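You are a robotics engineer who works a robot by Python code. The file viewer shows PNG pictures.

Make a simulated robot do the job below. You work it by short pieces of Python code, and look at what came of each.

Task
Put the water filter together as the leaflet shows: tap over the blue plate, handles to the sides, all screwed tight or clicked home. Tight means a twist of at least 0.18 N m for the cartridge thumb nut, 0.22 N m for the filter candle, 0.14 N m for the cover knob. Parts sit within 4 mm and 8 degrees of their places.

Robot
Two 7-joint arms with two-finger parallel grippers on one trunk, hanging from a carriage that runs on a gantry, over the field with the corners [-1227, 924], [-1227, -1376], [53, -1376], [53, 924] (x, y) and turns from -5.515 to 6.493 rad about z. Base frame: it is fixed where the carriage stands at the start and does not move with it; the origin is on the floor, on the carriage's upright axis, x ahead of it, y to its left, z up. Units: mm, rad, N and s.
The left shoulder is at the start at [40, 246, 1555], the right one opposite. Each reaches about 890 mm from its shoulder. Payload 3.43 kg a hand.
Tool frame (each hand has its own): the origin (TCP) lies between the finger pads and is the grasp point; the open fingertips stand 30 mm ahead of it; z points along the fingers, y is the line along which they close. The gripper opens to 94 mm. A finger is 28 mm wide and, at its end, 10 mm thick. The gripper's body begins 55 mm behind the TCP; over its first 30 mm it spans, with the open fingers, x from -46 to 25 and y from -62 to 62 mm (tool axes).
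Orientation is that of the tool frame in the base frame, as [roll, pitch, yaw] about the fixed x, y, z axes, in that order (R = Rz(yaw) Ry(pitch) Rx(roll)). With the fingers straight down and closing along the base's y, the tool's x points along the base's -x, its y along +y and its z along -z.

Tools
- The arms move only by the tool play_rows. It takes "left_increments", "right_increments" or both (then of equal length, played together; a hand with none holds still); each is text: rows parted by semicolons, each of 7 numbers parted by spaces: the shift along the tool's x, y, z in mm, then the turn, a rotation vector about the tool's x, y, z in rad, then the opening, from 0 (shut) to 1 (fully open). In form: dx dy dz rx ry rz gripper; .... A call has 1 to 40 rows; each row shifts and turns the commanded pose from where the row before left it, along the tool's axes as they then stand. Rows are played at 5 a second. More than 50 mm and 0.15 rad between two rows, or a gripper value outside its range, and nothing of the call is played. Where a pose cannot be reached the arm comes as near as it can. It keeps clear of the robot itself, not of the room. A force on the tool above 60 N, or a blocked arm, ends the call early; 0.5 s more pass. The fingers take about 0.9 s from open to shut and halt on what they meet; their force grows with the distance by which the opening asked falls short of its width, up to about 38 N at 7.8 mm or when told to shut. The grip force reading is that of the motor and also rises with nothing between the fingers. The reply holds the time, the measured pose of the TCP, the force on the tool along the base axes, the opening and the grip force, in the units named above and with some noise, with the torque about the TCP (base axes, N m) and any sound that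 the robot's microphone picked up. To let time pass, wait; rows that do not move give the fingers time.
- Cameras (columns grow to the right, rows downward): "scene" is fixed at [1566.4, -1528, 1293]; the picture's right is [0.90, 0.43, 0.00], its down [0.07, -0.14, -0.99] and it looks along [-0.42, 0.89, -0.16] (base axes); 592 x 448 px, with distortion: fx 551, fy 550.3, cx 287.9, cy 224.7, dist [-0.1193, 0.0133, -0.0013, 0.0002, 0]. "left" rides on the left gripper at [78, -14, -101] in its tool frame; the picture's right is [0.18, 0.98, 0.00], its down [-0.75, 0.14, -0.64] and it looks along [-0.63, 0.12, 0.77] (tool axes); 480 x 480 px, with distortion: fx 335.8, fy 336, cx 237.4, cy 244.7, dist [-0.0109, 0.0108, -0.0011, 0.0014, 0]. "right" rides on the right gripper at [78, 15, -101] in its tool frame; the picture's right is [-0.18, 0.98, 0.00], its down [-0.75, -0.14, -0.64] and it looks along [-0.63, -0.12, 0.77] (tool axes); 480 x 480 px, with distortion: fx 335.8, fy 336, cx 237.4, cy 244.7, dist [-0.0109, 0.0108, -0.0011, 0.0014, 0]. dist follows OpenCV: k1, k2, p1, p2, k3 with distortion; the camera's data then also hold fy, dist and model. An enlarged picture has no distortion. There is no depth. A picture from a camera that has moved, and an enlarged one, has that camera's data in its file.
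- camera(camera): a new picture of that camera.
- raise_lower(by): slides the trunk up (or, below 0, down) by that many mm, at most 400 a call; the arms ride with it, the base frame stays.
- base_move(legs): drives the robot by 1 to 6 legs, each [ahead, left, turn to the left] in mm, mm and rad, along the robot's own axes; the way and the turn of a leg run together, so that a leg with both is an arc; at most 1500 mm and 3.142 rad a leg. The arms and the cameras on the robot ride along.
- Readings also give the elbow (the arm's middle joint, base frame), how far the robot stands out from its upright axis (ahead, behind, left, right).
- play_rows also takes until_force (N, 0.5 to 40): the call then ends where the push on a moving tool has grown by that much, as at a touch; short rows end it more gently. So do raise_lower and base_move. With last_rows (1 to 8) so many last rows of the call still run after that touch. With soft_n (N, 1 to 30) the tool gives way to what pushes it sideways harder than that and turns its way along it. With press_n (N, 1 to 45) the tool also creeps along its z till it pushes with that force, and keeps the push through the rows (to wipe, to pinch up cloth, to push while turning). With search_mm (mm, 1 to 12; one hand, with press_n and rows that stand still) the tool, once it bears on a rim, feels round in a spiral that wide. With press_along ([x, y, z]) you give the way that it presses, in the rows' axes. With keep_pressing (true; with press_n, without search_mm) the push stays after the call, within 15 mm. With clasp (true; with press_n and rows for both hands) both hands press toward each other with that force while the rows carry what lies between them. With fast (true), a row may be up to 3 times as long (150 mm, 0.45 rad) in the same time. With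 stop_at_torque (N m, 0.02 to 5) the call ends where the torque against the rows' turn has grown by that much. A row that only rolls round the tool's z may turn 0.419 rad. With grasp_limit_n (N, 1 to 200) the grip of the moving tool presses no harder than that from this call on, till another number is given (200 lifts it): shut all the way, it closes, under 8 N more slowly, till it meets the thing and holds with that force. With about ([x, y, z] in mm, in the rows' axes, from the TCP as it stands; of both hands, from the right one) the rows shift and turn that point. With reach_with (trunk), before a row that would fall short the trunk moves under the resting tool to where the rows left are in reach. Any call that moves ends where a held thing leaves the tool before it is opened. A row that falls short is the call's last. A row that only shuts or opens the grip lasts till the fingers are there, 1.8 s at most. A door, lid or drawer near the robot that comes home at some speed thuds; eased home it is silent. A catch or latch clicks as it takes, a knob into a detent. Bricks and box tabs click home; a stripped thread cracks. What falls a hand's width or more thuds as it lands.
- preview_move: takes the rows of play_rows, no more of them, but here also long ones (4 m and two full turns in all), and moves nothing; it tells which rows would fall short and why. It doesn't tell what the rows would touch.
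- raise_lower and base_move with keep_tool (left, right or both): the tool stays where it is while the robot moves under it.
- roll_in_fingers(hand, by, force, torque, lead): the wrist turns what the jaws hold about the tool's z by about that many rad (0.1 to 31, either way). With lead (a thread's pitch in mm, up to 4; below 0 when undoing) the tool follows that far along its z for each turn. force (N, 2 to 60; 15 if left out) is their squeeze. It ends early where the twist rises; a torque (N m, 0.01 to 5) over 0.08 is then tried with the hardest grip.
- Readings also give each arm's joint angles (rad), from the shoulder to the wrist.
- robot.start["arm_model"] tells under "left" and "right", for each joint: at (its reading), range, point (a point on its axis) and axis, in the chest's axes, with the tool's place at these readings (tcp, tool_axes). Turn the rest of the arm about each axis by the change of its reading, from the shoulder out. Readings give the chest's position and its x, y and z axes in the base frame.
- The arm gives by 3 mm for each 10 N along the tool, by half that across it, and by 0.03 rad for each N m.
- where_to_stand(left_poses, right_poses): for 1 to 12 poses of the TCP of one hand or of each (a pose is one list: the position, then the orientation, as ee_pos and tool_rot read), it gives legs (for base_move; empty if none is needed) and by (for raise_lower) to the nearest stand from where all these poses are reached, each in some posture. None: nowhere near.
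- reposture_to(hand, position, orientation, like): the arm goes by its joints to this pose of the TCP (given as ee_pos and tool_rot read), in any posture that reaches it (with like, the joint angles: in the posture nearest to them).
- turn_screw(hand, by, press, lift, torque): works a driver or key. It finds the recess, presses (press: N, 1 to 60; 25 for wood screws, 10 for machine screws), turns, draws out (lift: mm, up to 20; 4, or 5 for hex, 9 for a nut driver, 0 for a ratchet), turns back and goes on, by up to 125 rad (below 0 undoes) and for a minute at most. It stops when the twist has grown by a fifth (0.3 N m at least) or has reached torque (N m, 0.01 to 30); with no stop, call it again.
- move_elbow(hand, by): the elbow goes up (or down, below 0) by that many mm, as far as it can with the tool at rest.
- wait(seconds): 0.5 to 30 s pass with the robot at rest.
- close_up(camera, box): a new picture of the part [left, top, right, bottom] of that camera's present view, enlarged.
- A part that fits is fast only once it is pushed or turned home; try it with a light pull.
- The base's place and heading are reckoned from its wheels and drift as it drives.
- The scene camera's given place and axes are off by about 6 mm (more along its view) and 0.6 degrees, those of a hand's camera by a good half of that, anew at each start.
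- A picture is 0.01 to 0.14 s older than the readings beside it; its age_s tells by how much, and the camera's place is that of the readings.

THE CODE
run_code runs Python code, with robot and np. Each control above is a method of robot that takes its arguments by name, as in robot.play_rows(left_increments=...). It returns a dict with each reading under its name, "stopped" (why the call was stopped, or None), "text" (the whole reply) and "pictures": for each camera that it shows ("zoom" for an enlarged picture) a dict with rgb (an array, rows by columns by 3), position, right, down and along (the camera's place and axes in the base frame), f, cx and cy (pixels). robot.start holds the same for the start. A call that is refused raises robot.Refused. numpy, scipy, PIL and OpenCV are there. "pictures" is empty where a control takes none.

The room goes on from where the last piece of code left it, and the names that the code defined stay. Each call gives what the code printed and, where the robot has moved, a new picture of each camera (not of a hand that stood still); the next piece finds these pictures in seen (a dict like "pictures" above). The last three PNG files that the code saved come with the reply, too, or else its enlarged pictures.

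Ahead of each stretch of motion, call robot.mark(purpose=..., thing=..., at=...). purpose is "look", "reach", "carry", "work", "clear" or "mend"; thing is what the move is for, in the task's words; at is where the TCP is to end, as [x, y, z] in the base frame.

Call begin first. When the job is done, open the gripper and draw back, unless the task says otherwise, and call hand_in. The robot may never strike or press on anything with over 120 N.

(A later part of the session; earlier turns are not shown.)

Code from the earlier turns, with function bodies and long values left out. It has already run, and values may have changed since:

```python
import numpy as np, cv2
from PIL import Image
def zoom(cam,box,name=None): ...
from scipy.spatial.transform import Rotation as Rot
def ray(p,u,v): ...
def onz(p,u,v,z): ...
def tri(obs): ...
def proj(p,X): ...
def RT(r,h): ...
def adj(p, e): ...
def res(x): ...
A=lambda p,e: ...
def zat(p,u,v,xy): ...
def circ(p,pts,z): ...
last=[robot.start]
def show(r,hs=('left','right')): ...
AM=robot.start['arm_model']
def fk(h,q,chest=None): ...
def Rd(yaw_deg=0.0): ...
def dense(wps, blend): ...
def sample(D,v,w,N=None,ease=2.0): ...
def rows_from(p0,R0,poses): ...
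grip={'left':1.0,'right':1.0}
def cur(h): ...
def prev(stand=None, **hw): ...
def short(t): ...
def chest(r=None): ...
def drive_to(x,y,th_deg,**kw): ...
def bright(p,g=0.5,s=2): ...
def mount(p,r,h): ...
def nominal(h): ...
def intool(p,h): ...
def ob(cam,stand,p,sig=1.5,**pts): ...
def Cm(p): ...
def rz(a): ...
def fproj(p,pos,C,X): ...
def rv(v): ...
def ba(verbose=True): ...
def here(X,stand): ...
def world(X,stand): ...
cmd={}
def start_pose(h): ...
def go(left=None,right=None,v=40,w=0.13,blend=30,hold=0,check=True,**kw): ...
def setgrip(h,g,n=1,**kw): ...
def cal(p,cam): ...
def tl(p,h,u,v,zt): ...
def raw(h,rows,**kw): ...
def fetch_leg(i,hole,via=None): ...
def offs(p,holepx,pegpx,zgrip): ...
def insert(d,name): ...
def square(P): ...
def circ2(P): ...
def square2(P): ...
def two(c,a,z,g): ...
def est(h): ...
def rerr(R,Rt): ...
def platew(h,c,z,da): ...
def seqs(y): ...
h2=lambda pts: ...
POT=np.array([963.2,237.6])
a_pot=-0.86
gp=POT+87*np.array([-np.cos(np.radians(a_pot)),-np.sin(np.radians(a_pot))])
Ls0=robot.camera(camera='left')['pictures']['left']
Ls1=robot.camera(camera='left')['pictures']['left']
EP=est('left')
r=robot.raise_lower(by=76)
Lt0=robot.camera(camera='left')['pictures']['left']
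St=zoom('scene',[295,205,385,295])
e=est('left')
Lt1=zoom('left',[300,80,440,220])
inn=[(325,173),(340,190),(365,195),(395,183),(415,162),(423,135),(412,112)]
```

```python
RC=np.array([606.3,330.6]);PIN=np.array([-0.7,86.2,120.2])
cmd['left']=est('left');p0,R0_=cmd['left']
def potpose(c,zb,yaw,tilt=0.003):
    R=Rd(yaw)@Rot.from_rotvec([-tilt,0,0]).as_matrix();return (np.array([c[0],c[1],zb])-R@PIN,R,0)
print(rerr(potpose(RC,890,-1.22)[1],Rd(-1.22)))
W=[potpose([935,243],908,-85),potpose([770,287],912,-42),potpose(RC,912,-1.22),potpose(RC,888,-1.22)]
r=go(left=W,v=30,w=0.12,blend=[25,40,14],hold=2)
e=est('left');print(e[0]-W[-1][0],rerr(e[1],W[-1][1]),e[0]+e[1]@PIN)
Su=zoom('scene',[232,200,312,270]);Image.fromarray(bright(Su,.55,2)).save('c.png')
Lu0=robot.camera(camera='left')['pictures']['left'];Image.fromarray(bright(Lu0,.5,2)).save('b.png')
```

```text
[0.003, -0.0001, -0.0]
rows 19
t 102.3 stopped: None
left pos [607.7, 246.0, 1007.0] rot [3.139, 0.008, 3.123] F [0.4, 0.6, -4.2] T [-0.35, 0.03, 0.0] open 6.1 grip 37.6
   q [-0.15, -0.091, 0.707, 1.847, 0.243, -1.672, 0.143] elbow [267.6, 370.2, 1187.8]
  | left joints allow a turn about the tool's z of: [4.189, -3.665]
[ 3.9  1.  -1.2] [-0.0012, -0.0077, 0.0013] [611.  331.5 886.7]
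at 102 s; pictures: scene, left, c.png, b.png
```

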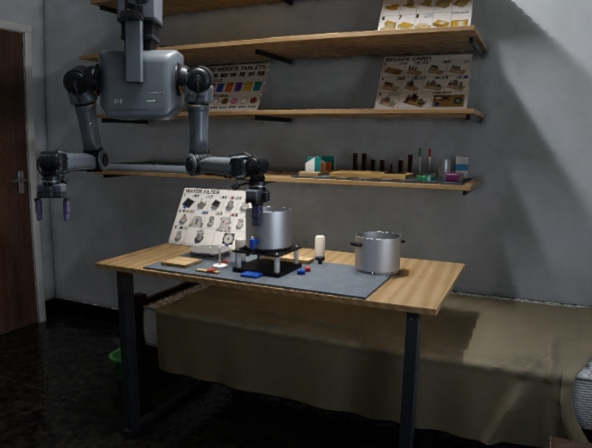

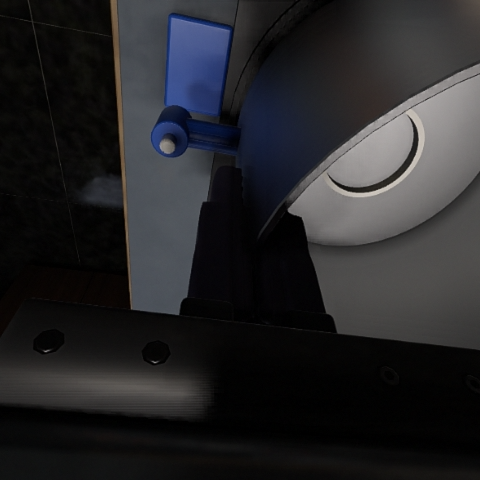

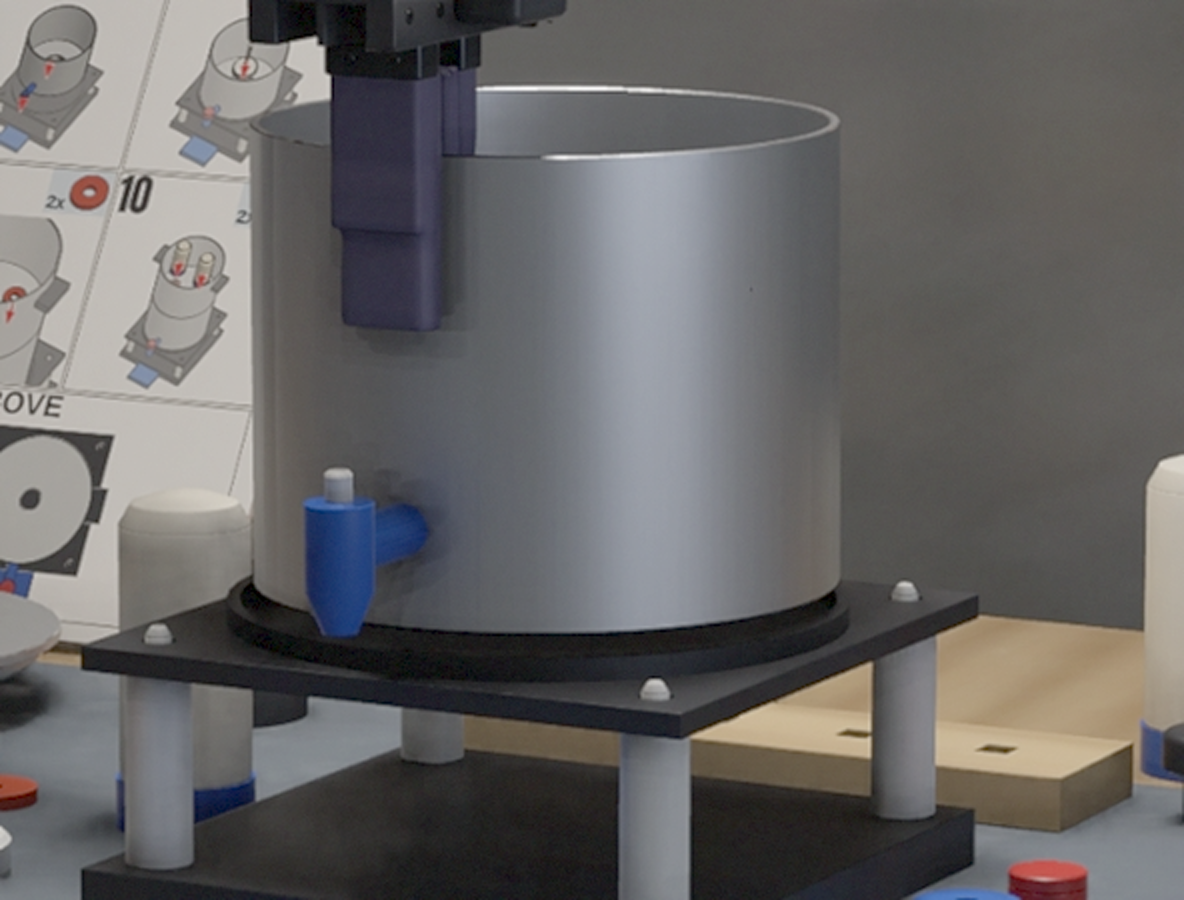

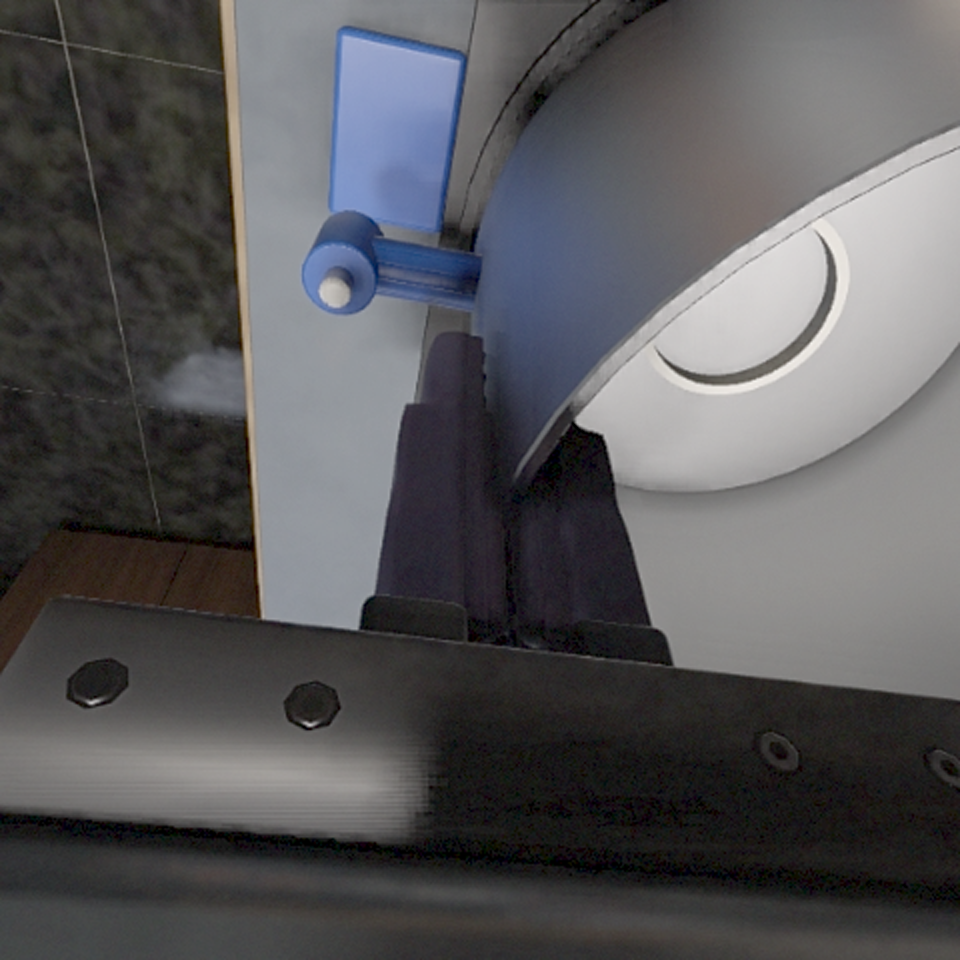

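```python
Lu1=zoom('left',[205,0,345,140]);Image.fromarray(bright(Lu1,.45,2)).save('b.png')
lu=cal(Lu1,'l');img=bright(Lu1,.45,2).copy()
def drawc(img,p,c,R,z,col,s=2,a0=0,a1=360):
    a=np.radians(np.arange(a0,a1,2.));uv=proj(p,np.c_[c[0]+R*np.cos(a),c[1]+R*np.sin(a),np.full(len(a),z)])
    for u,v in uv:
        if abs(u)<5000 and abs(v)<5000: cv2.circle(img,(int(round((u+.5)*s-.5)),int(round((v+.5)*s-.5))),1,col,-1)
e=(Lu1['position']-Cm(Lu1)@nominal('left')[1].T@nominal('left')[0],Cm(Lu1)@nominal('left')[1].T);pc=e[0]+e[1]@PIN;print(pc)
drawc(img,lu,pc,88,pc[2],(255,0,0),a0=190,a1=280);drawc(img,lu,[608.8,330],94,881.5,(0,255,0),a0=190,a1=280);drawc(img,lu,[608.8,330],90,881.5,(0,255,255),a0=190,a1=280)
Image.fromarray(img).save('a.png')
```

```text
[611.  330.4 886.3]
at 102 s; pictures: b.png, a.png
```

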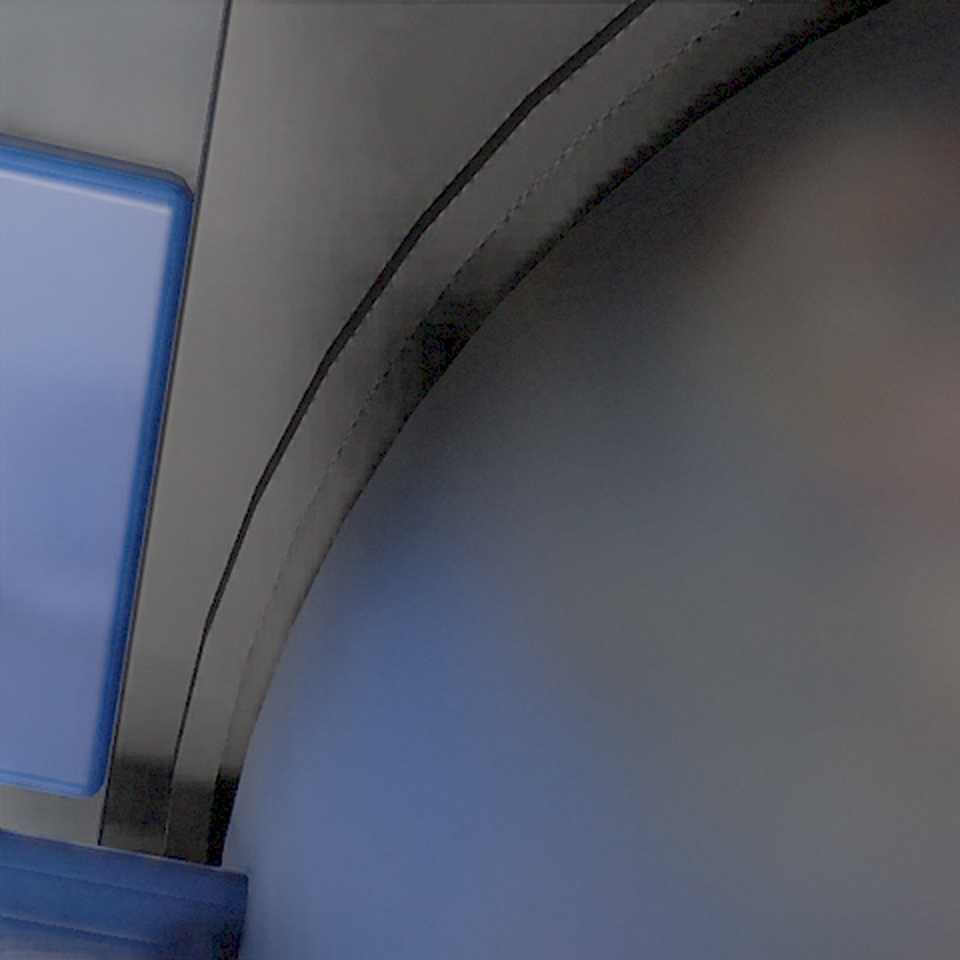

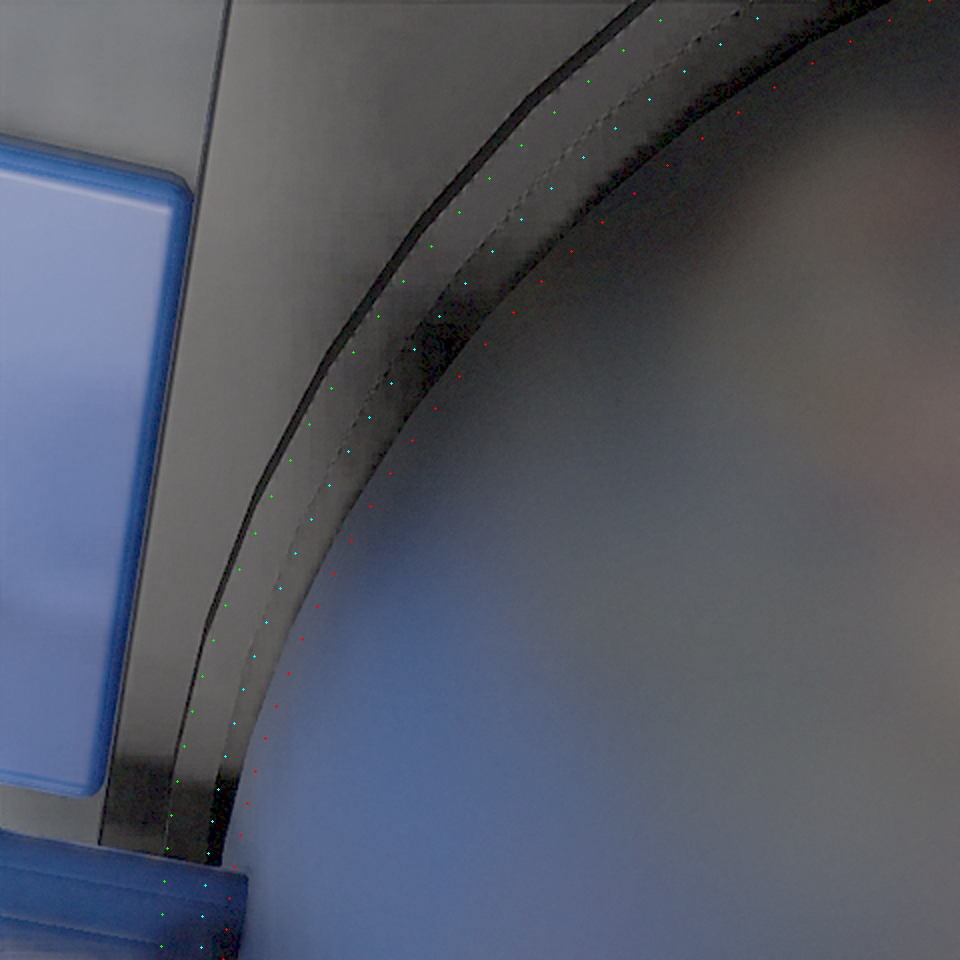

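```python
p0,R0_=cmd['left'];R1_=Rot.from_rotvec([0,0.006,0]).as_matrix()@R0_
pa=p0+[-2.3,0.8,-1]
cmd['left']=(p0,R0_)
def go2(h,wps,v=40,w=0.13,blend=30,hold=0,**kw):
    # like go, but the rows start from my own record of the commanded pose
    global start_pose
    old=start_pose;start_pose=lambda hh:cmd[hh]
    try: r=go(**{h:wps},v=v,w=w,blend=blend,hold=hold,**kw)
    finally: start_pose=old
    return r
r=go2('left',[(pa,R1_,0),(pa+[0,0,-15],R1_,0)],v=3.5,blend=1,hold=2,until_force=6)
e=est('left');print(e[0],rerr(e[1],Rd(-1.22)),e[0]+e[1]@PIN)
Su=zoom('scene',[232,200,312,270]);Image.fromarray(bright(Su,.55,2)).save('c.png')
Lu1=zoom('left',[205,0,345,140]);Image.fromarray(bright(Lu1,.45,1)).save('b.png')
```

```text
rows 9
t 104.3 stopped: stopped in row 7 (left hand): the force on the tool changed by as much as was asked; the commanded pose now lies on the row's line, as far along as the tool got
left pos [604.8, 244.9, 993.8] rot [3.137, -0.004, 3.123] F [0.3, -0.2, -2.6] T [-0.29, -0.04, -0.02] open 6.1 grip 38.2
   q [-0.145, -0.096, 0.709, 1.815, 0.243, -1.649, 0.141] elbow [264.2, 368.2, 1190.8]
  | left joints allow a turn about the tool's z of: [4.189, -3.665]
  | stopped in row 7 (left hand): the force on the tool changed by as much as was asked; the commanded pose now lies on the row's line, as far along as the tool got
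[604.8 244.4 994.2] [0.005, 0.0045, 0.0026] [606.6 331.2 874.4]
at 104 s; pictures: scene, left, c.png, b.png
```

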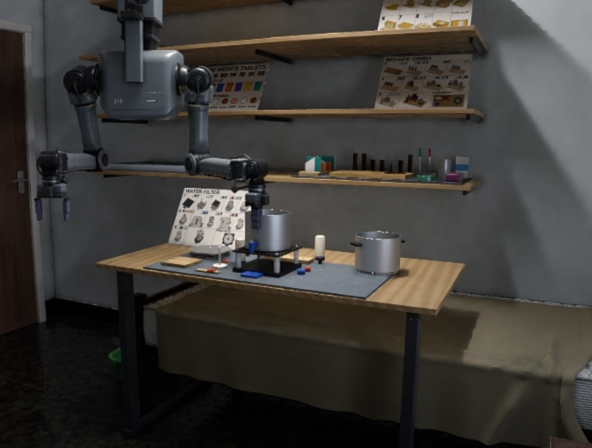

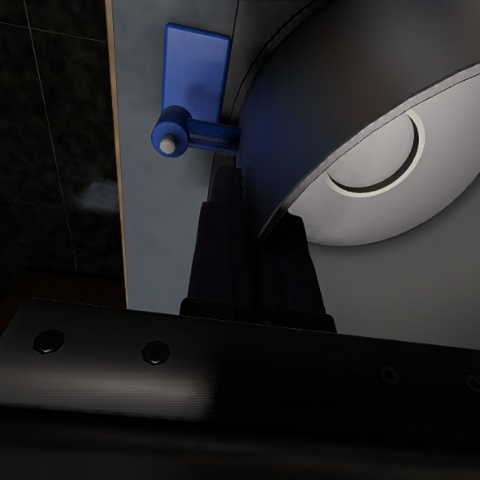

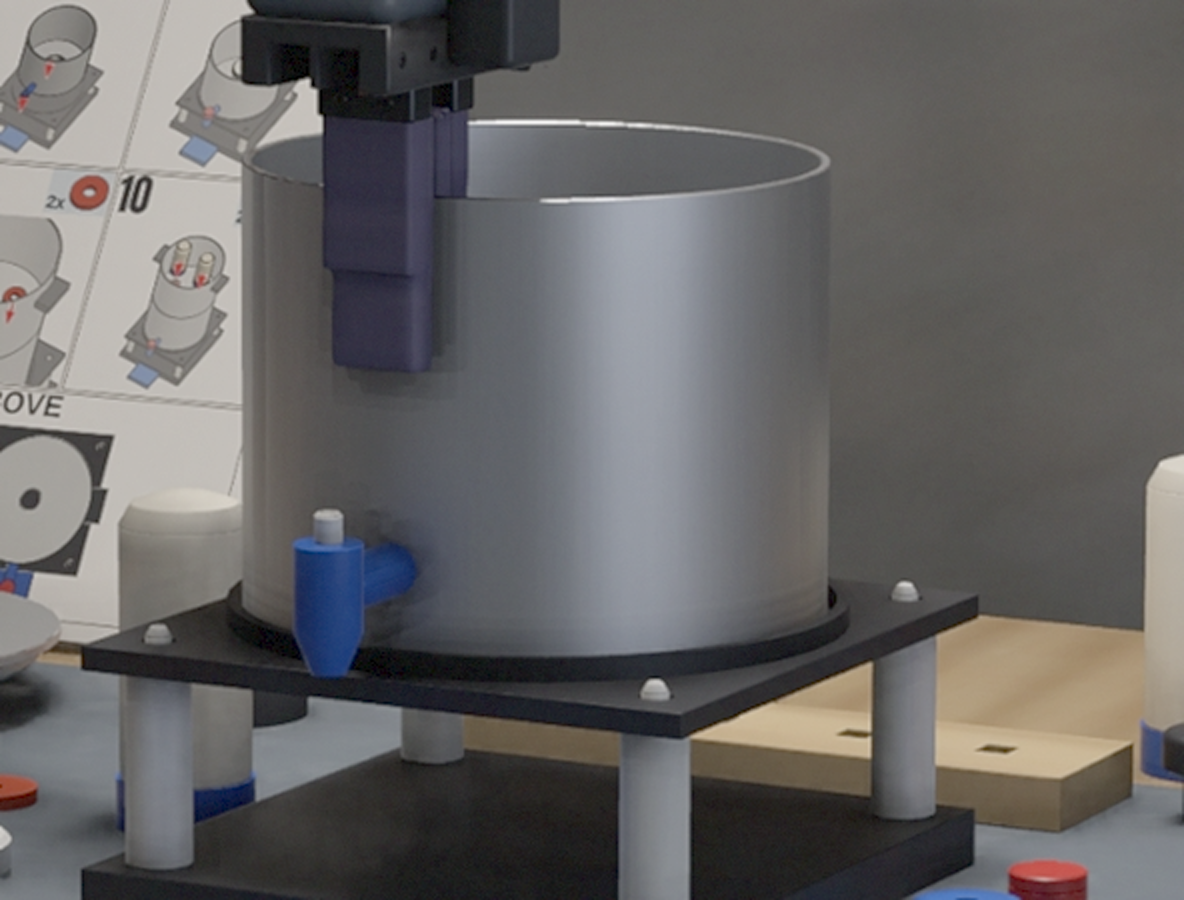

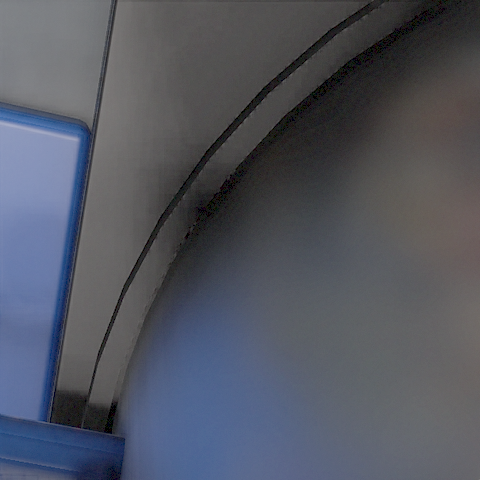

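```python
Sa=zoom('scene',[20,160,90,230]);Sb=zoom('scene',[225,165,295,235])
def gridov(p,h,s=2):
    img=bright(p,.5,s).copy();q=cal(p,'s');t,R=est(h)
    def ln(a,b,col):
        uv=proj(q,[t+R@np.array(a,float),t+R@np.array(b,float)])*s;cv2.line(img,tuple(np.round(uv[0]).astype(int)),tuple(np.round(uv[1]).astype(int)),col,1)
    for z in(-55,-85):
        c=[(-46,-62,z),(25,-62,z),(25,62,z),(-46,62,z)]
        for i in range(4): ln(c[i],c[(i+1)%4],(0,255,0) if z==-55 else (255,255,0))
    ln((0,0,30),(0,0,-190),(255,0,0));ln((0,0,-101),(78,-14.5 if h=='left' else 14.5,-101),(0,255,255))
    return img
Image.fromarray(gridov(Sa,'right')).save('a.png');Image.fromarray(gridov(Sb,'left')).save('b.png')
```

```text
at 104 s; pictures: a.png, b.png
```

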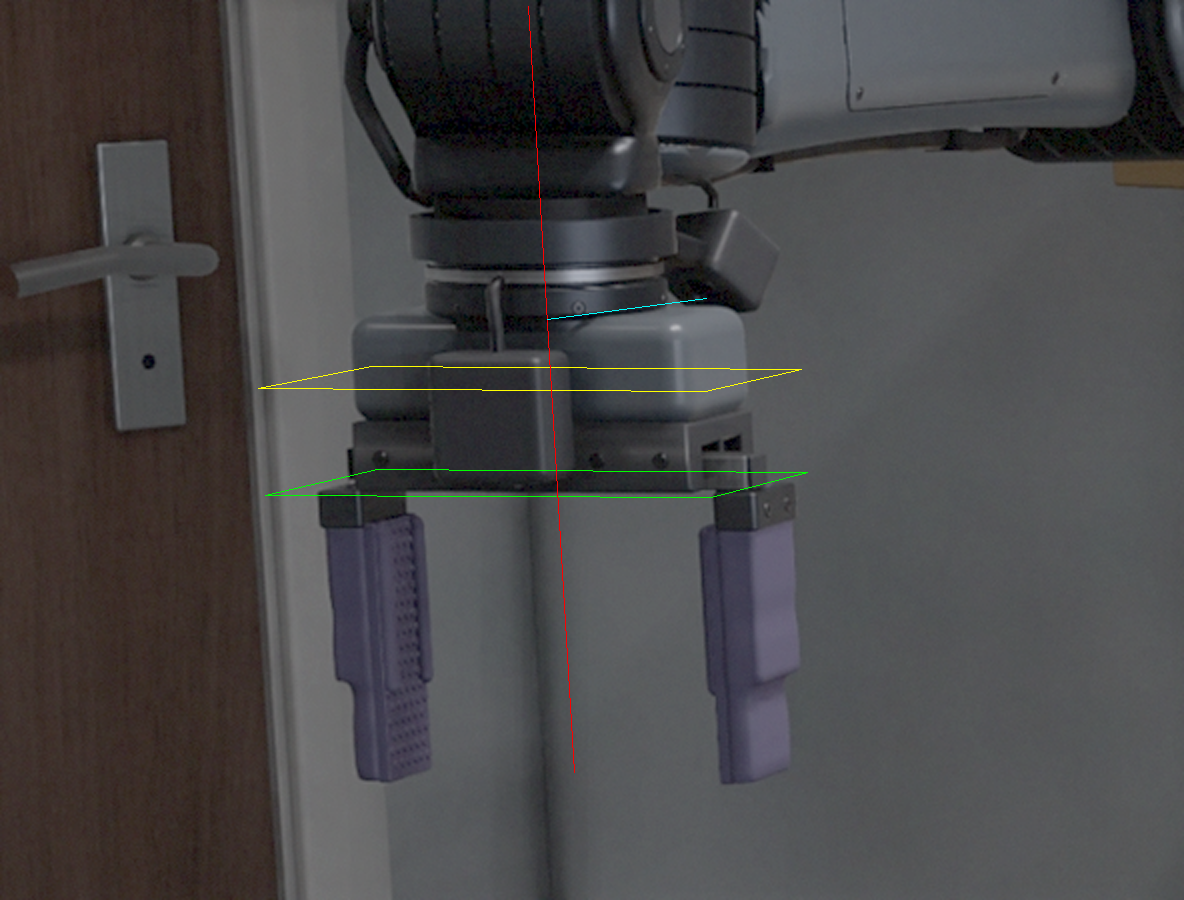

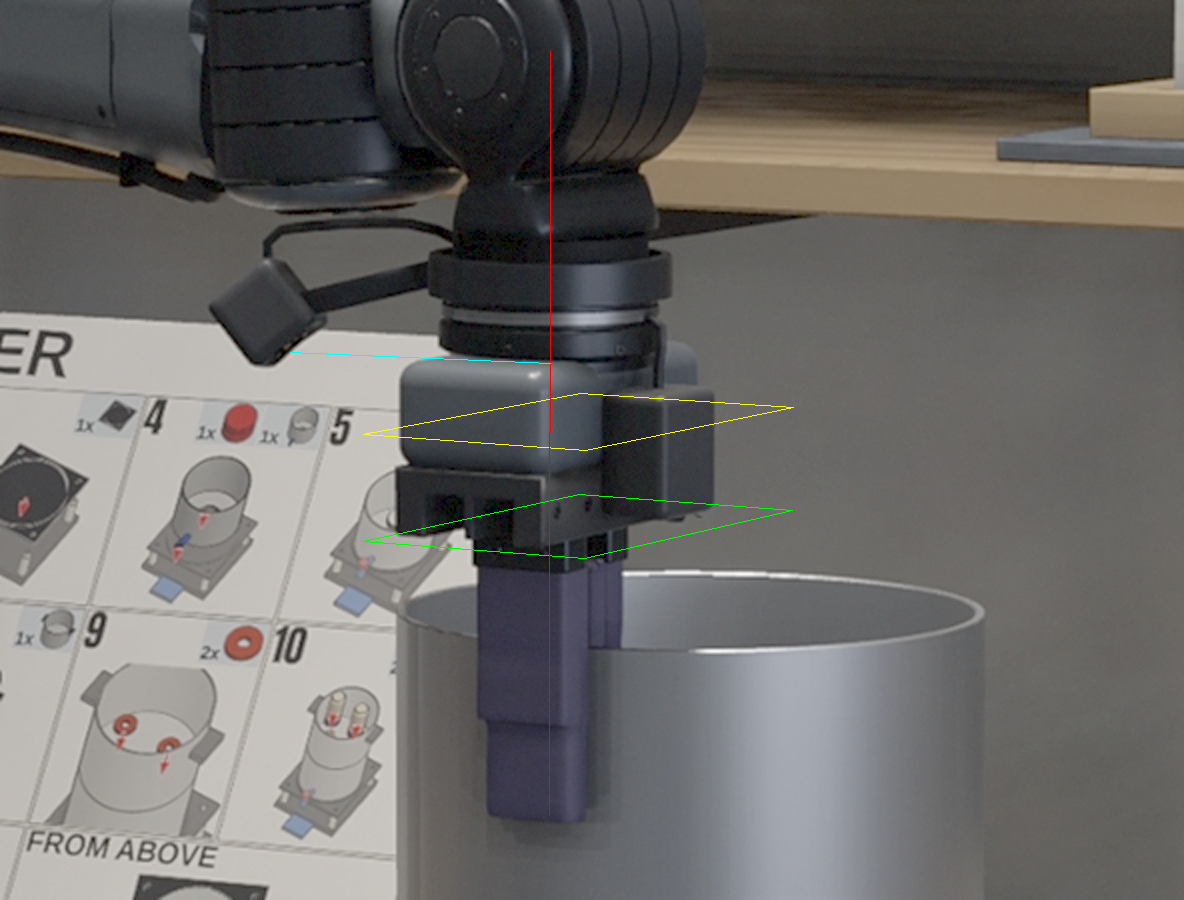

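```python
def Rl(yaw,lean): return Rd(yaw)@Rot.from_rotvec([0,np.radians(lean),0]).as_matrix()
e=est('left');TAP=e[0]+e[1]@np.array([0.1,-40.1,68.3]);POTC=e[0]+e[1]@PIN;print(TAP,POTC)
robot.mark(purpose='clear',thing='lower pot',at=[605,243,1052])
r=raw('left','0 0 0.6 0 0 0 0;0 0 0 0 0 0 0.3')
cmd['left']=est('left');p0=cmd['left'][0]
CAP=np.array([754.8,376.0,799.3]);Rc_=Rl(-52,15);pc_=CAP-Rc_[:,2]*25.7;print(pc_)
robot.mark(purpose='reach',thing='red cap',at=list(pc_))
W=[(p0+[0,0,58],Rd(-8),0.3),([700,215,1050],Rl(-30,5),0.4),([790,300,1020],Rl(-48,12),0.5),(pc_+[6,-6,112],Rc_,0.5)]
r=go(left=W,blend=[12,40,40])
Lv0=robot.camera(camera='left')['pictures']['left']
Su=zoom('scene',[232,200,332,290]);Image.fromarray(bright(Su,.55,1)).save('c.png')
```

```text
[603.7 204.7 925.7] [606.6 331.2 874.4]
t 105.1 stopped: None
left pos [604.4, 244.7, 994.0] rot [3.137, 0.001, 3.122] F [-0.5, 0.5, 0.1] T [0.01, -0.01, -0.01] open 27.8 grip 0.0
   q [-0.147, -0.099, 0.709, 1.817, 0.243, -1.646, 0.14] elbow [267.1, 367.7, 1189.8]
  | left joints allow a turn about the tool's z of: [4.189, -3.665]
[758.9 370.8 824.1]
Traceback (most recent call last):
  File "code64", line 10, in <module>
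    r=go(left=W,blend=[12,40,40])
  File "code21", line 22, in go
    if 'every row' not in t: raise RuntimeError(t)
                             ^^^^^^^^^^^^^^^^^^^^^
RuntimeError: left hand would fall short: row 4, 5, 6, 7, 8, 9 (row 4: the arm would meet the robot's body; short by 30.0 mm and 0.122 rad; another posture of the arm reaches the last pose; with reach_with the robot looks for a place from which the rows are in reach)
at 105 s; pictures: scene, left
```

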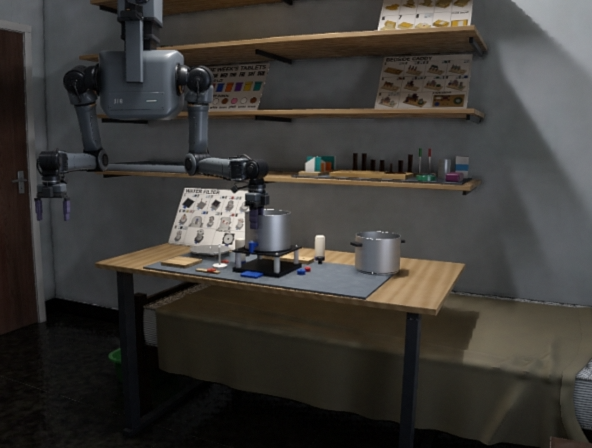

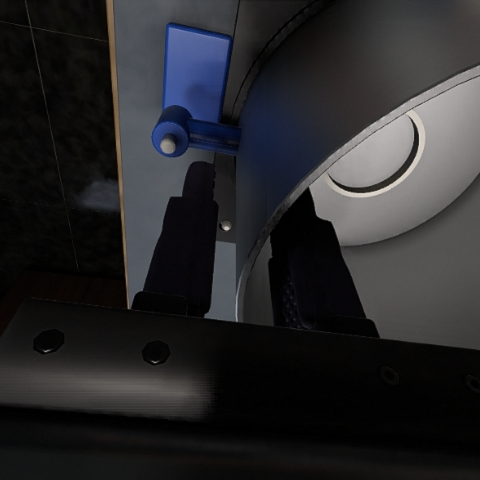

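```python
W=[(p0+[0,0,57],Rd(-4),0.3),([720,225,1049],Rd(-30),0.4),([790,320,985],Rl(-52,4),0.5),(pc_+[6,-6,112],Rc_,0.5)]
r=go(left=W,blend=[12,40,40])
Lv0=robot.camera(camera='left')['pictures']['left']
Su=zoom('scene',[232,200,332,290]);Image.fromarray(bright(Su,.55,1)).save('c.png')
```

```text
rows 12
t 110.1 stopped: None
left pos [766.8, 365.7, 934.7] rot [3.141, -0.258, 2.23] F [0.3, 0.1, -0.3] T [-0.01, -0.02, -0.01] open 46.7 grip 0.1
   q [0.096, 0.553, 0.852, 0.78, -0.75, -1.428, -0.037] elbow [488.8, 394.5, 1256.0]
  | left joints allow a turn about the tool's z of: [3.665, -5.934]
at 110 s; pictures: scene, left, c.png
```

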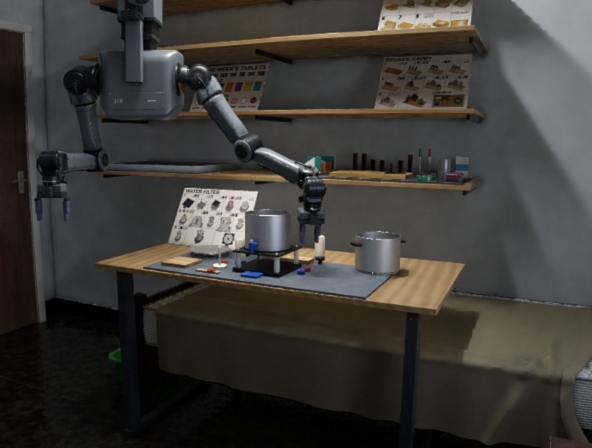

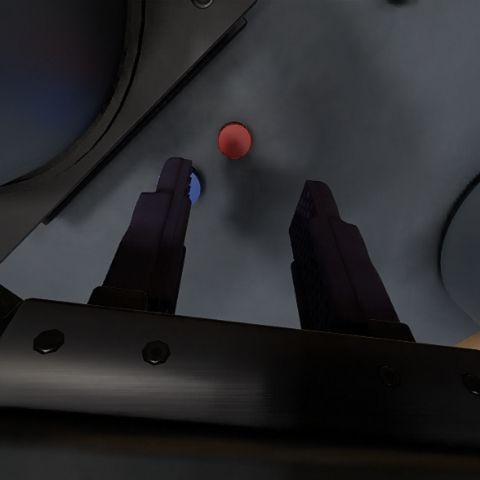

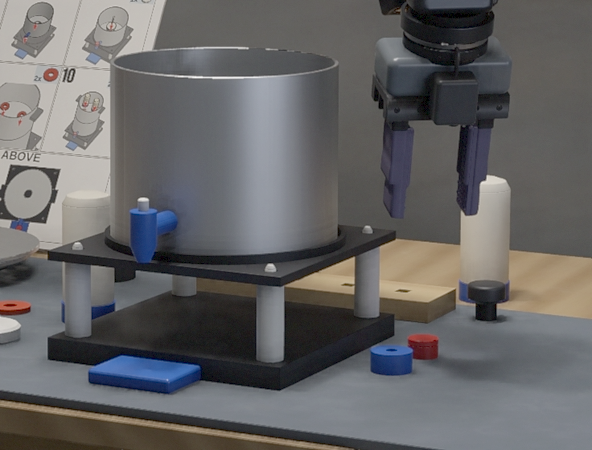

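```python
def fk_full(h,q,ch):
    m=AM[h];R=np.eye(3);t=np.zeros(3);pts=[];axs=[]
    for i in range(7):
        p=np.array(m['point'][i]);a=np.array(m['axis'][i]);a=a/np.linalg.norm(a)
        pts.append(R@p+t);axs.append(R@a)
        Ri=rv(a*(q[i]-m['at'][i]));t=t+R@(p-Ri@p);R=R@Ri
    T=np.array(m['tool_axes']).T;C=rz(ch[3]);c=np.array(ch[:3])
    return C@(R@np.array(m['tcp'])+t)+c,C@R@T,np.array(pts)@C.T+c,np.array(axs)@C.T
def ik(h,P,R,q0,ch,steps=12):
    q=np.array(q0,float);p0,R0,_,_=fk_full(h,q,ch);U,_,Vt=np.linalg.svd(R0);R0=U@Vt
    w=Rot.from_matrix(R@R0.T).as_rotvec()
    for s_ in list(np.linspace(0,1,steps+1)[1:])+[1]*8:
        pt=p0+s_*(np.array(P)-p0);Rt=rv(w*s_)@R0
        for _ in range(2):
            p,Rq,pts,axs=fk_full(h,q,ch)
            J=np.vstack([np.cross(axs,p-pts).T/300,axs.T]);e=np.r_[(pt-p)/300,Rot.from_matrix(Rt@Rq.T).as_rotvec()]
            q=q+J.T@np.linalg.solve(J@J.T+1e-4*np.eye(6),e)
    return q,np.linalg.norm(fk_full(h,q,ch)[0]-P)
def dbox(X,lo,hi): return np.linalg.norm(np.maximum(np.maximum(np.array(lo)-X,X-np.array(hi)),0),axis=1)
def dcyl(X,c,a,R,hh):
    d=X-c;z=d@a;r_=np.linalg.norm(d-np.outer(z,a),axis=1);return np.hypot(np.maximum(r_-R,0),np.maximum(np.abs(z)-hh,0))
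def hand_clear(h,p,R,X,opening=40):
    Y=(X-p)@R;s_=-1 if h=='left' else 1;o=opening/2
    t,C=nominal(h);Yc=(Y-t)@C
    return dict(body=min(dbox(Y,[-24,-48,-103],[25,48,-55]).min(),dbox(Y,[-46,-18,-93],[0,18,-55]).min(),dcyl(Y,np.array([0,0,-120.]),np.array([0,0,1.]),38,20).min()),
        cam=dbox(Yc,[-14,-14,-27],[14,14,1]).min(),
        fing=min(min(dbox(Y*[1,k,1],[-14,o,-55],[14,o+15.5,4]).min(),dbox(Y*[1,k,1],[-14,o,4],[14,o+10.5,30]).min()) for k in(1,-1)))
def arm_clear(h,q,ch,X,opening=40):
    p,R,pts,axs=fk_full(h,q,ch);a=pts[4]-pts[3];L=np.linalg.norm(a);a=a/L
    out=dict(fore=dcyl(X,(pts[3]+pts[4])/2,a,46,L/2).min(),elbow=np.linalg.norm(X-pts[3],axis=1).min()-70,j5=dcyl(X,pts[4],axs[4],42,46).min(),j6=dcyl(X,pts[5],axs[5],42,46).min())
    out.update(hand_clear(h,p,R,X,opening));return {k:round(float(v),1) for k,v in out.items()}
def potpts(c,z0,z1,R=(85.5,88.2)):
    a=np.radians(np.arange(0,360,2.));return np.array([[c[0]+r_*np.cos(t),c[1]+r_*np.sin(t),z] for r_ in R for z in np.arange(z1,z0,-6.) for t in a])
def platepts():
    g=np.arange(-100,101,5.);return np.array([[606+x,331+y,z] for x in g for y in g if max(abs(x),abs(y))>=95 for z in(866.5,874.5)]+[[606+x,331+y,879] for x in(-84,84) for y in(-83,83)])
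OB=np.vstack([potpts(POTC,874,1012.3),platepts()])
lv=cal(Lv0,'l');print('cap',onz(lv,234.5,141,803.6))
q0=last[0]['left_joint angles'];ch=chest()
for dz in(-70,-90,-110):
    c2=ch+[0,0,dz,0];q,err=ik('left',pc_,Rc_,q0,c2);print(dz,np.round(q,2).tolist(),round(err,1),arm_clear('left',q,c2,OB))
```

```text
cap [753.4 375.3 803.6]
-70 [0.12, 0.59, 0.73, 0.6, -0.61, -1.27, -0.11] 0.0 {'fore': 15.3, 'elbow': 115.6, 'j5': 6.7, 'j6': 32.1, 'body': 13.0, 'cam': 23.1, 'fing': 22.7}
-90 [0.08, 0.56, 0.81, 0.72, -0.7, -1.36, -0.06] 0.0 {'fore': 9.1, 'elbow': 92.6, 'j5': 11.2, 'j6': 32.2, 'body': 13.0, 'cam': 23.1, 'fing': 22.7}
-110 [0.07, 0.53, 0.88, 0.82, -0.77, -1.44, -0.02] 0.0 {'fore': 1.5, 'elbow': 71.4, 'j5': 14.4, 'j6': 32.3, 'body': 13.0, 'cam': 23.1, 'fing': 22.7}
at 110 s; pictures: none, as the robot has not moved
```

```python
r=robot.raise_lower(by=-78);show(r,('left',));print(r['chest position'])
cmd['left']=est('left');print(cmd['left'][0],arm_clear('left',r['left_joint angles'],chest(),OB))
Lw0=robot.camera(camera='left')['pictures']['left'];Lw1=zoom('left',[190,120,290,220]);Image.fromarray(bright(Lw1,.6,1)).save('a.png')
Su=zoom('scene',[240,170,340,280]);Image.fromarray(bright(Su,.55,2)).save('c.png')
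```

```text
t 111.7 stopped: None
left pos [768.0, 364.6, 859.0] rot [3.141, -0.258, 2.232] F [-0.2, 0.9, -0.7] T [-0.02, -0.02, 0.01] open 46.7 grip 0.0
   q [0.096, 0.562, 0.846, 0.771, -0.771, -1.421, -0.016] elbow [487.7, 393.9, 1179.7]
[51.4, 278.0, 1452.7]
[767.7 364.3 858. ] {'fore': 37.4, 'elbow': 105.4, 'j5': 29.0, 'j6': 45.3, 'body': 30.3, 'cam': 28.3, 'fing': 26.3}
at 112 s; pictures: scene, right, left, a.png, c.png
```

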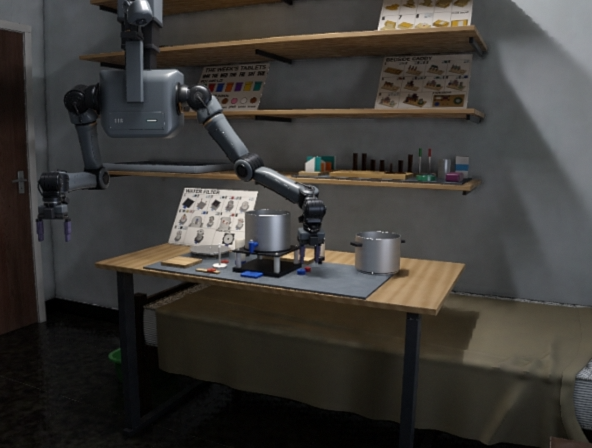

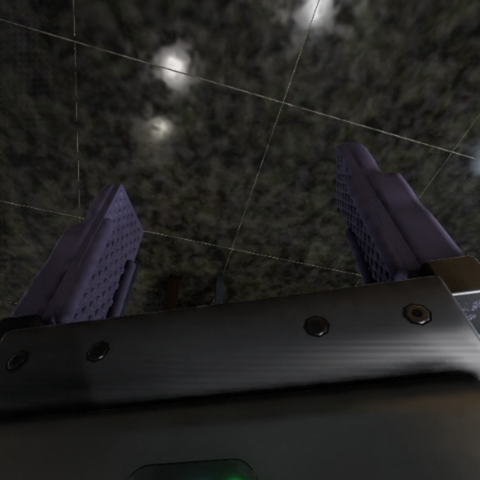

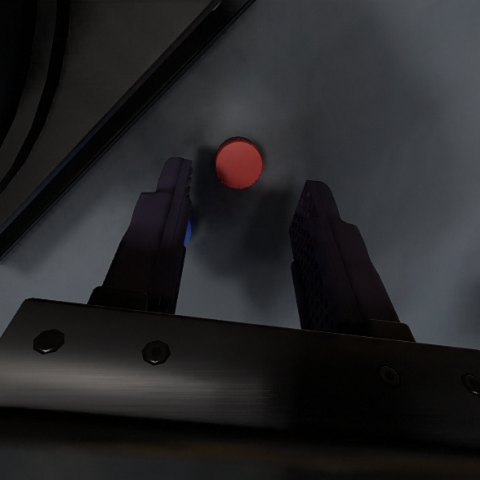

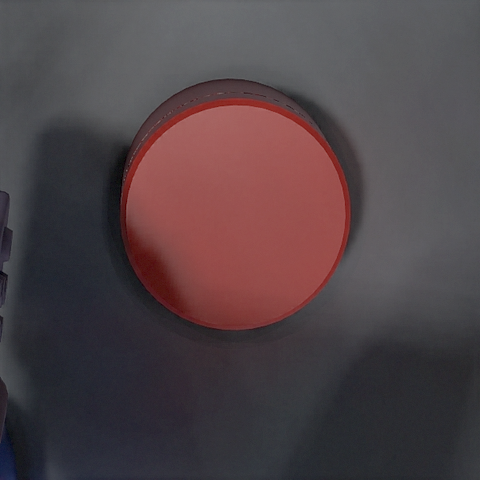

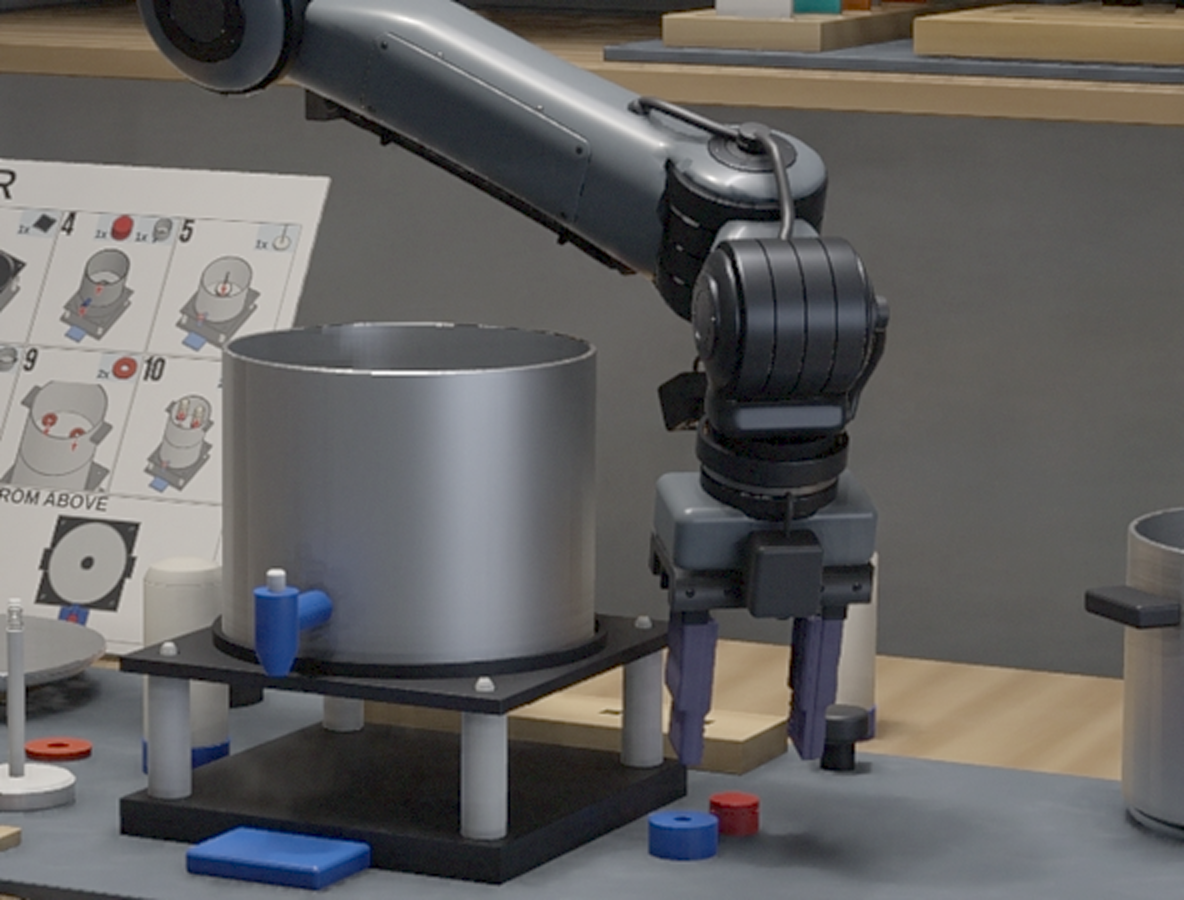

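```python
lw=cal(Lw1,'l');c=circ2([onz(lw,u,v,803) for u,v in((121,215),(351,215),(236,99),(236,330),(155,133),(317,133),(155,296),(317,296))]);print(c)
CAP=np.r_[(c[0]*2+[754.2,375.6])/3,799.5];pc_=CAP-Rc_[:,2]*25.7
robot.mark(purpose='reach',thing='red cap',at=list(pc_))
r=go(left=[(pc_+[0,0,16],Rc_,0.42),(pc_,Rc_,0.40)],v=9,blend=6,until_force=4)
e=est('left');print(e[0]-pc_,rerr(e[1],Rc_),arm_clear('left',r['left_joint angles'],chest(),OB))
Lx1=zoom('left',[180,130,300,250]);Image.fromarray(bright(Lx1,.6,1)).save('a.png')
Su=zoom('scene',[288,250,324,280]);Image.fromarray(bright(Su,.55,1)).save('c.png')
```

```text
(array([755.5, 375.5]), np.float64(11.922661816038005), np.float64(0.08567591562104582))
rows 7
t 114.0 stopped: None
left pos [758.2, 371.1, 823.8] rot [-3.137, -0.262, 2.239] F [0.4, 0.4, 0.2] T [-0.01, 0.01, -0.02] open 37.4 grip 0.0
   q [0.105, 0.585, 0.757, 0.639, -0.663, -1.295, -0.07] elbow [494.7, 392.8, 1187.9]
  | left joints allow a turn about the tool's z of: [3.316, -4.887]
[-1.3  0.3 -1.1] [-0.002, 0.0036, 0.0057] {'fore': 15.2, 'elbow': 108.0, 'j5': 11.8, 'j6': 33.3, 'body': 13.1, 'cam': 24.8, 'fing': 23.3}
at 114 s; pictures: scene, left, a.png, c.png
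```

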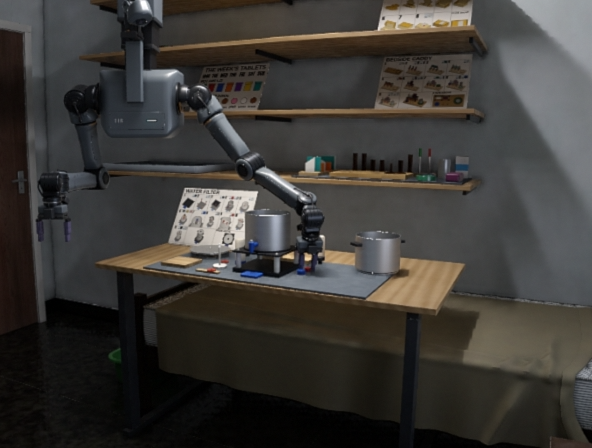

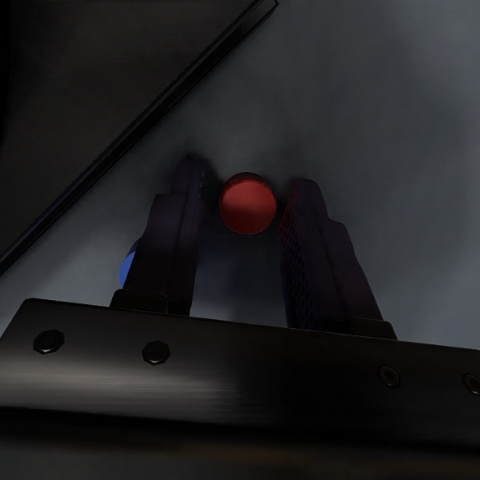

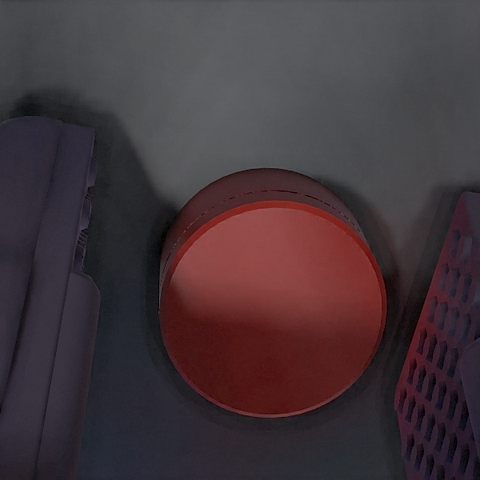

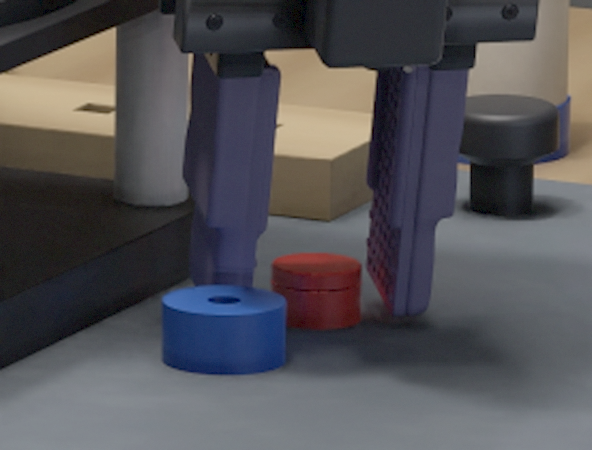

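```python
r=setgrip('left',0)
Ly1=zoom('left',[180,130,300,250]);Image.fromarray(bright(Ly1,.6,1)).save('a.png')
def sim(h,wps,X,blend=30,opening=40,ch=None):
    p0,R0_=start_pose(h);full=[(p0,R0_,grip[h])]+[(np.array(w_[0],float),w_[1],0) for w_ in wps]
    P=sample(dense(full,blend),25,0.1);q=last[0][h+'_joint angles'];ch=chest() if ch is None else ch;m={}
    for i,(p,R,g) in enumerate(P):
        q,err=ik(h,p,R,q,ch,steps=2)
        for k,v in arm_clear(h,q,ch,X,opening).items():
            if k not in m or v<m[k][0]: m[k]=(v,np.round(p).tolist())
    return m
Rt_=Rl(-91,15)
CIN=Rc_.T@(np.array([755.2,375.6,788.8])-est('left')[0]);CIN[1]=0;print('cap bottom in tool',CIN)
hover=np.array([TAP[0],TAP[1],926+14])-Rt_@CIN
W=[([765,365,930],Rc_,0),([735,215,985],Rl(-72,15),0),(hover+[30,-8,8],Rt_,0),(hover,Rt_,0)]
print(hover,sim('left',W,OB,blend=[40,50,15],opening=24))
print(robot.preview_move(left_increments=rows_from(*start_pose('left'),W))['text'])
```

```text
t 114.6 stopped: None
left pos [758.2, 371.3, 823.8] rot [-3.137, -0.262, 2.239] F [1.0, 0.1, -0.4] T [0.03, 0.0, 0.03] open 22.8 grip 37.7
   q [0.105, 0.585, 0.757, 0.639, -0.665, -1.293, -0.07] elbow [494.7, 392.8, 1187.9]
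  | left joints allow a turn about the tool's z of: [3.316, -4.887]
cap bottom in tool [-3.7  0.  34.7]
[603.6 199.2 974.4] {'fore': (18.1, [759.0, 370.0, 830.0]), 'elbow': (86.9, [752.0, 299.0, 954.0]), 'j5': (12.1, [759.0, 370.0, 830.0]), 'j6': (32.8, [759.0, 370.0, 830.0]), 'body': (18.3, [759.0, 370.0, 830.0]), 'cam': (23.0, [759.0, 370.0, 830.0]), 'fing': (23.3, [604.0, 199.0, 974.0])}
every row is in reach
at 115 s; pictures: scene, left, a.png
```

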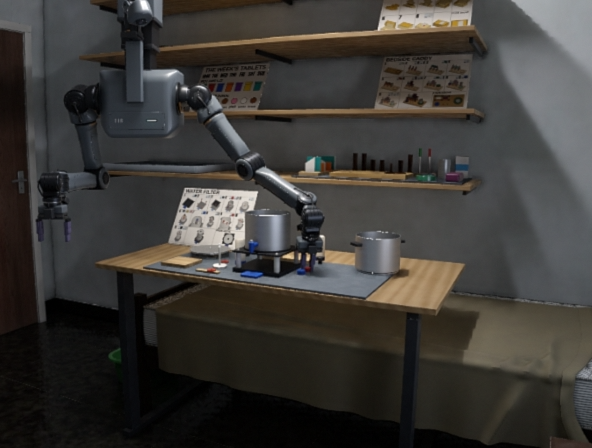

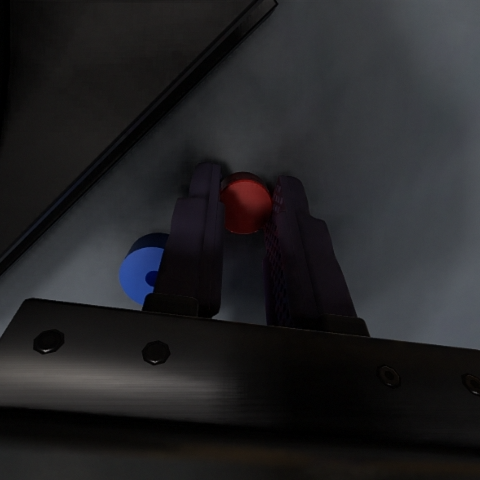

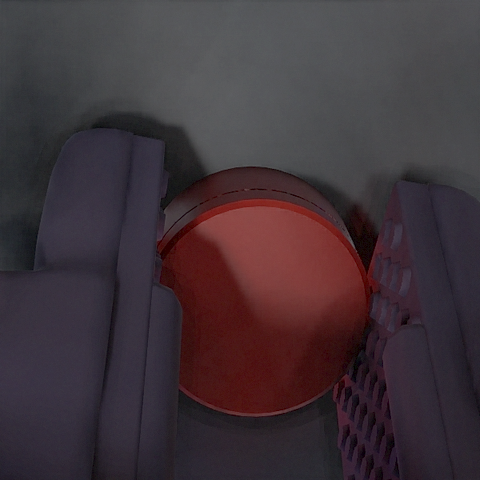

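```python
hover=np.array([TAP[0],TAP[1]-3,926+26])-Rt_@CIN
W=[([763,367,930],Rc_,0),([735,215,992],Rl(-72,15),0),(hover+[30,-8,3],Rt_,0),(hover,Rt_,0)]
robot.mark(purpose='carry',thing='red cap',at=list(hover))
r=go(left=W,blend=[40,50,15],v=34,hold=1)
Lz1=zoom('left',[180,110,300,230]);Image.fromarray(bright(Lz1,.6,2)).save('a.png')
Sv=zoom('scene',[240,222,270,256]);Image.fromarray(bright(Sv,.55,1)).save('c.png')
e=est('left');print(e[0]-hover,rerr(e[1],Rt_))
```

```text
rows 15
t 118.7 stopped: None
left pos [604.3, 196.8, 986.1] rot [-3.138, -0.258, 1.554] F [-0.4, 0.7, 0.6] T [-0.02, -0.01, 0.0] open 22.8 grip 37.9
   q [-0.119, 0.127, 0.45, 1.862, -0.096, -1.972, -0.831] elbow [335.0, 385.2, 1116.5]
  | left joints allow a turn about the tool's z of: [2.443, 0.0]
  | the left forearm leant on something, up to 21 N
  | hardest press of base, trunk or arm so far: 33 N
[-0.2  0.5 -0.7] [-0.0041, 0.0039, 0.0021]
at 119 s; hardest press of base, trunk or arm so far: 33 N; pictures: scene, left, a.png, c.png
```

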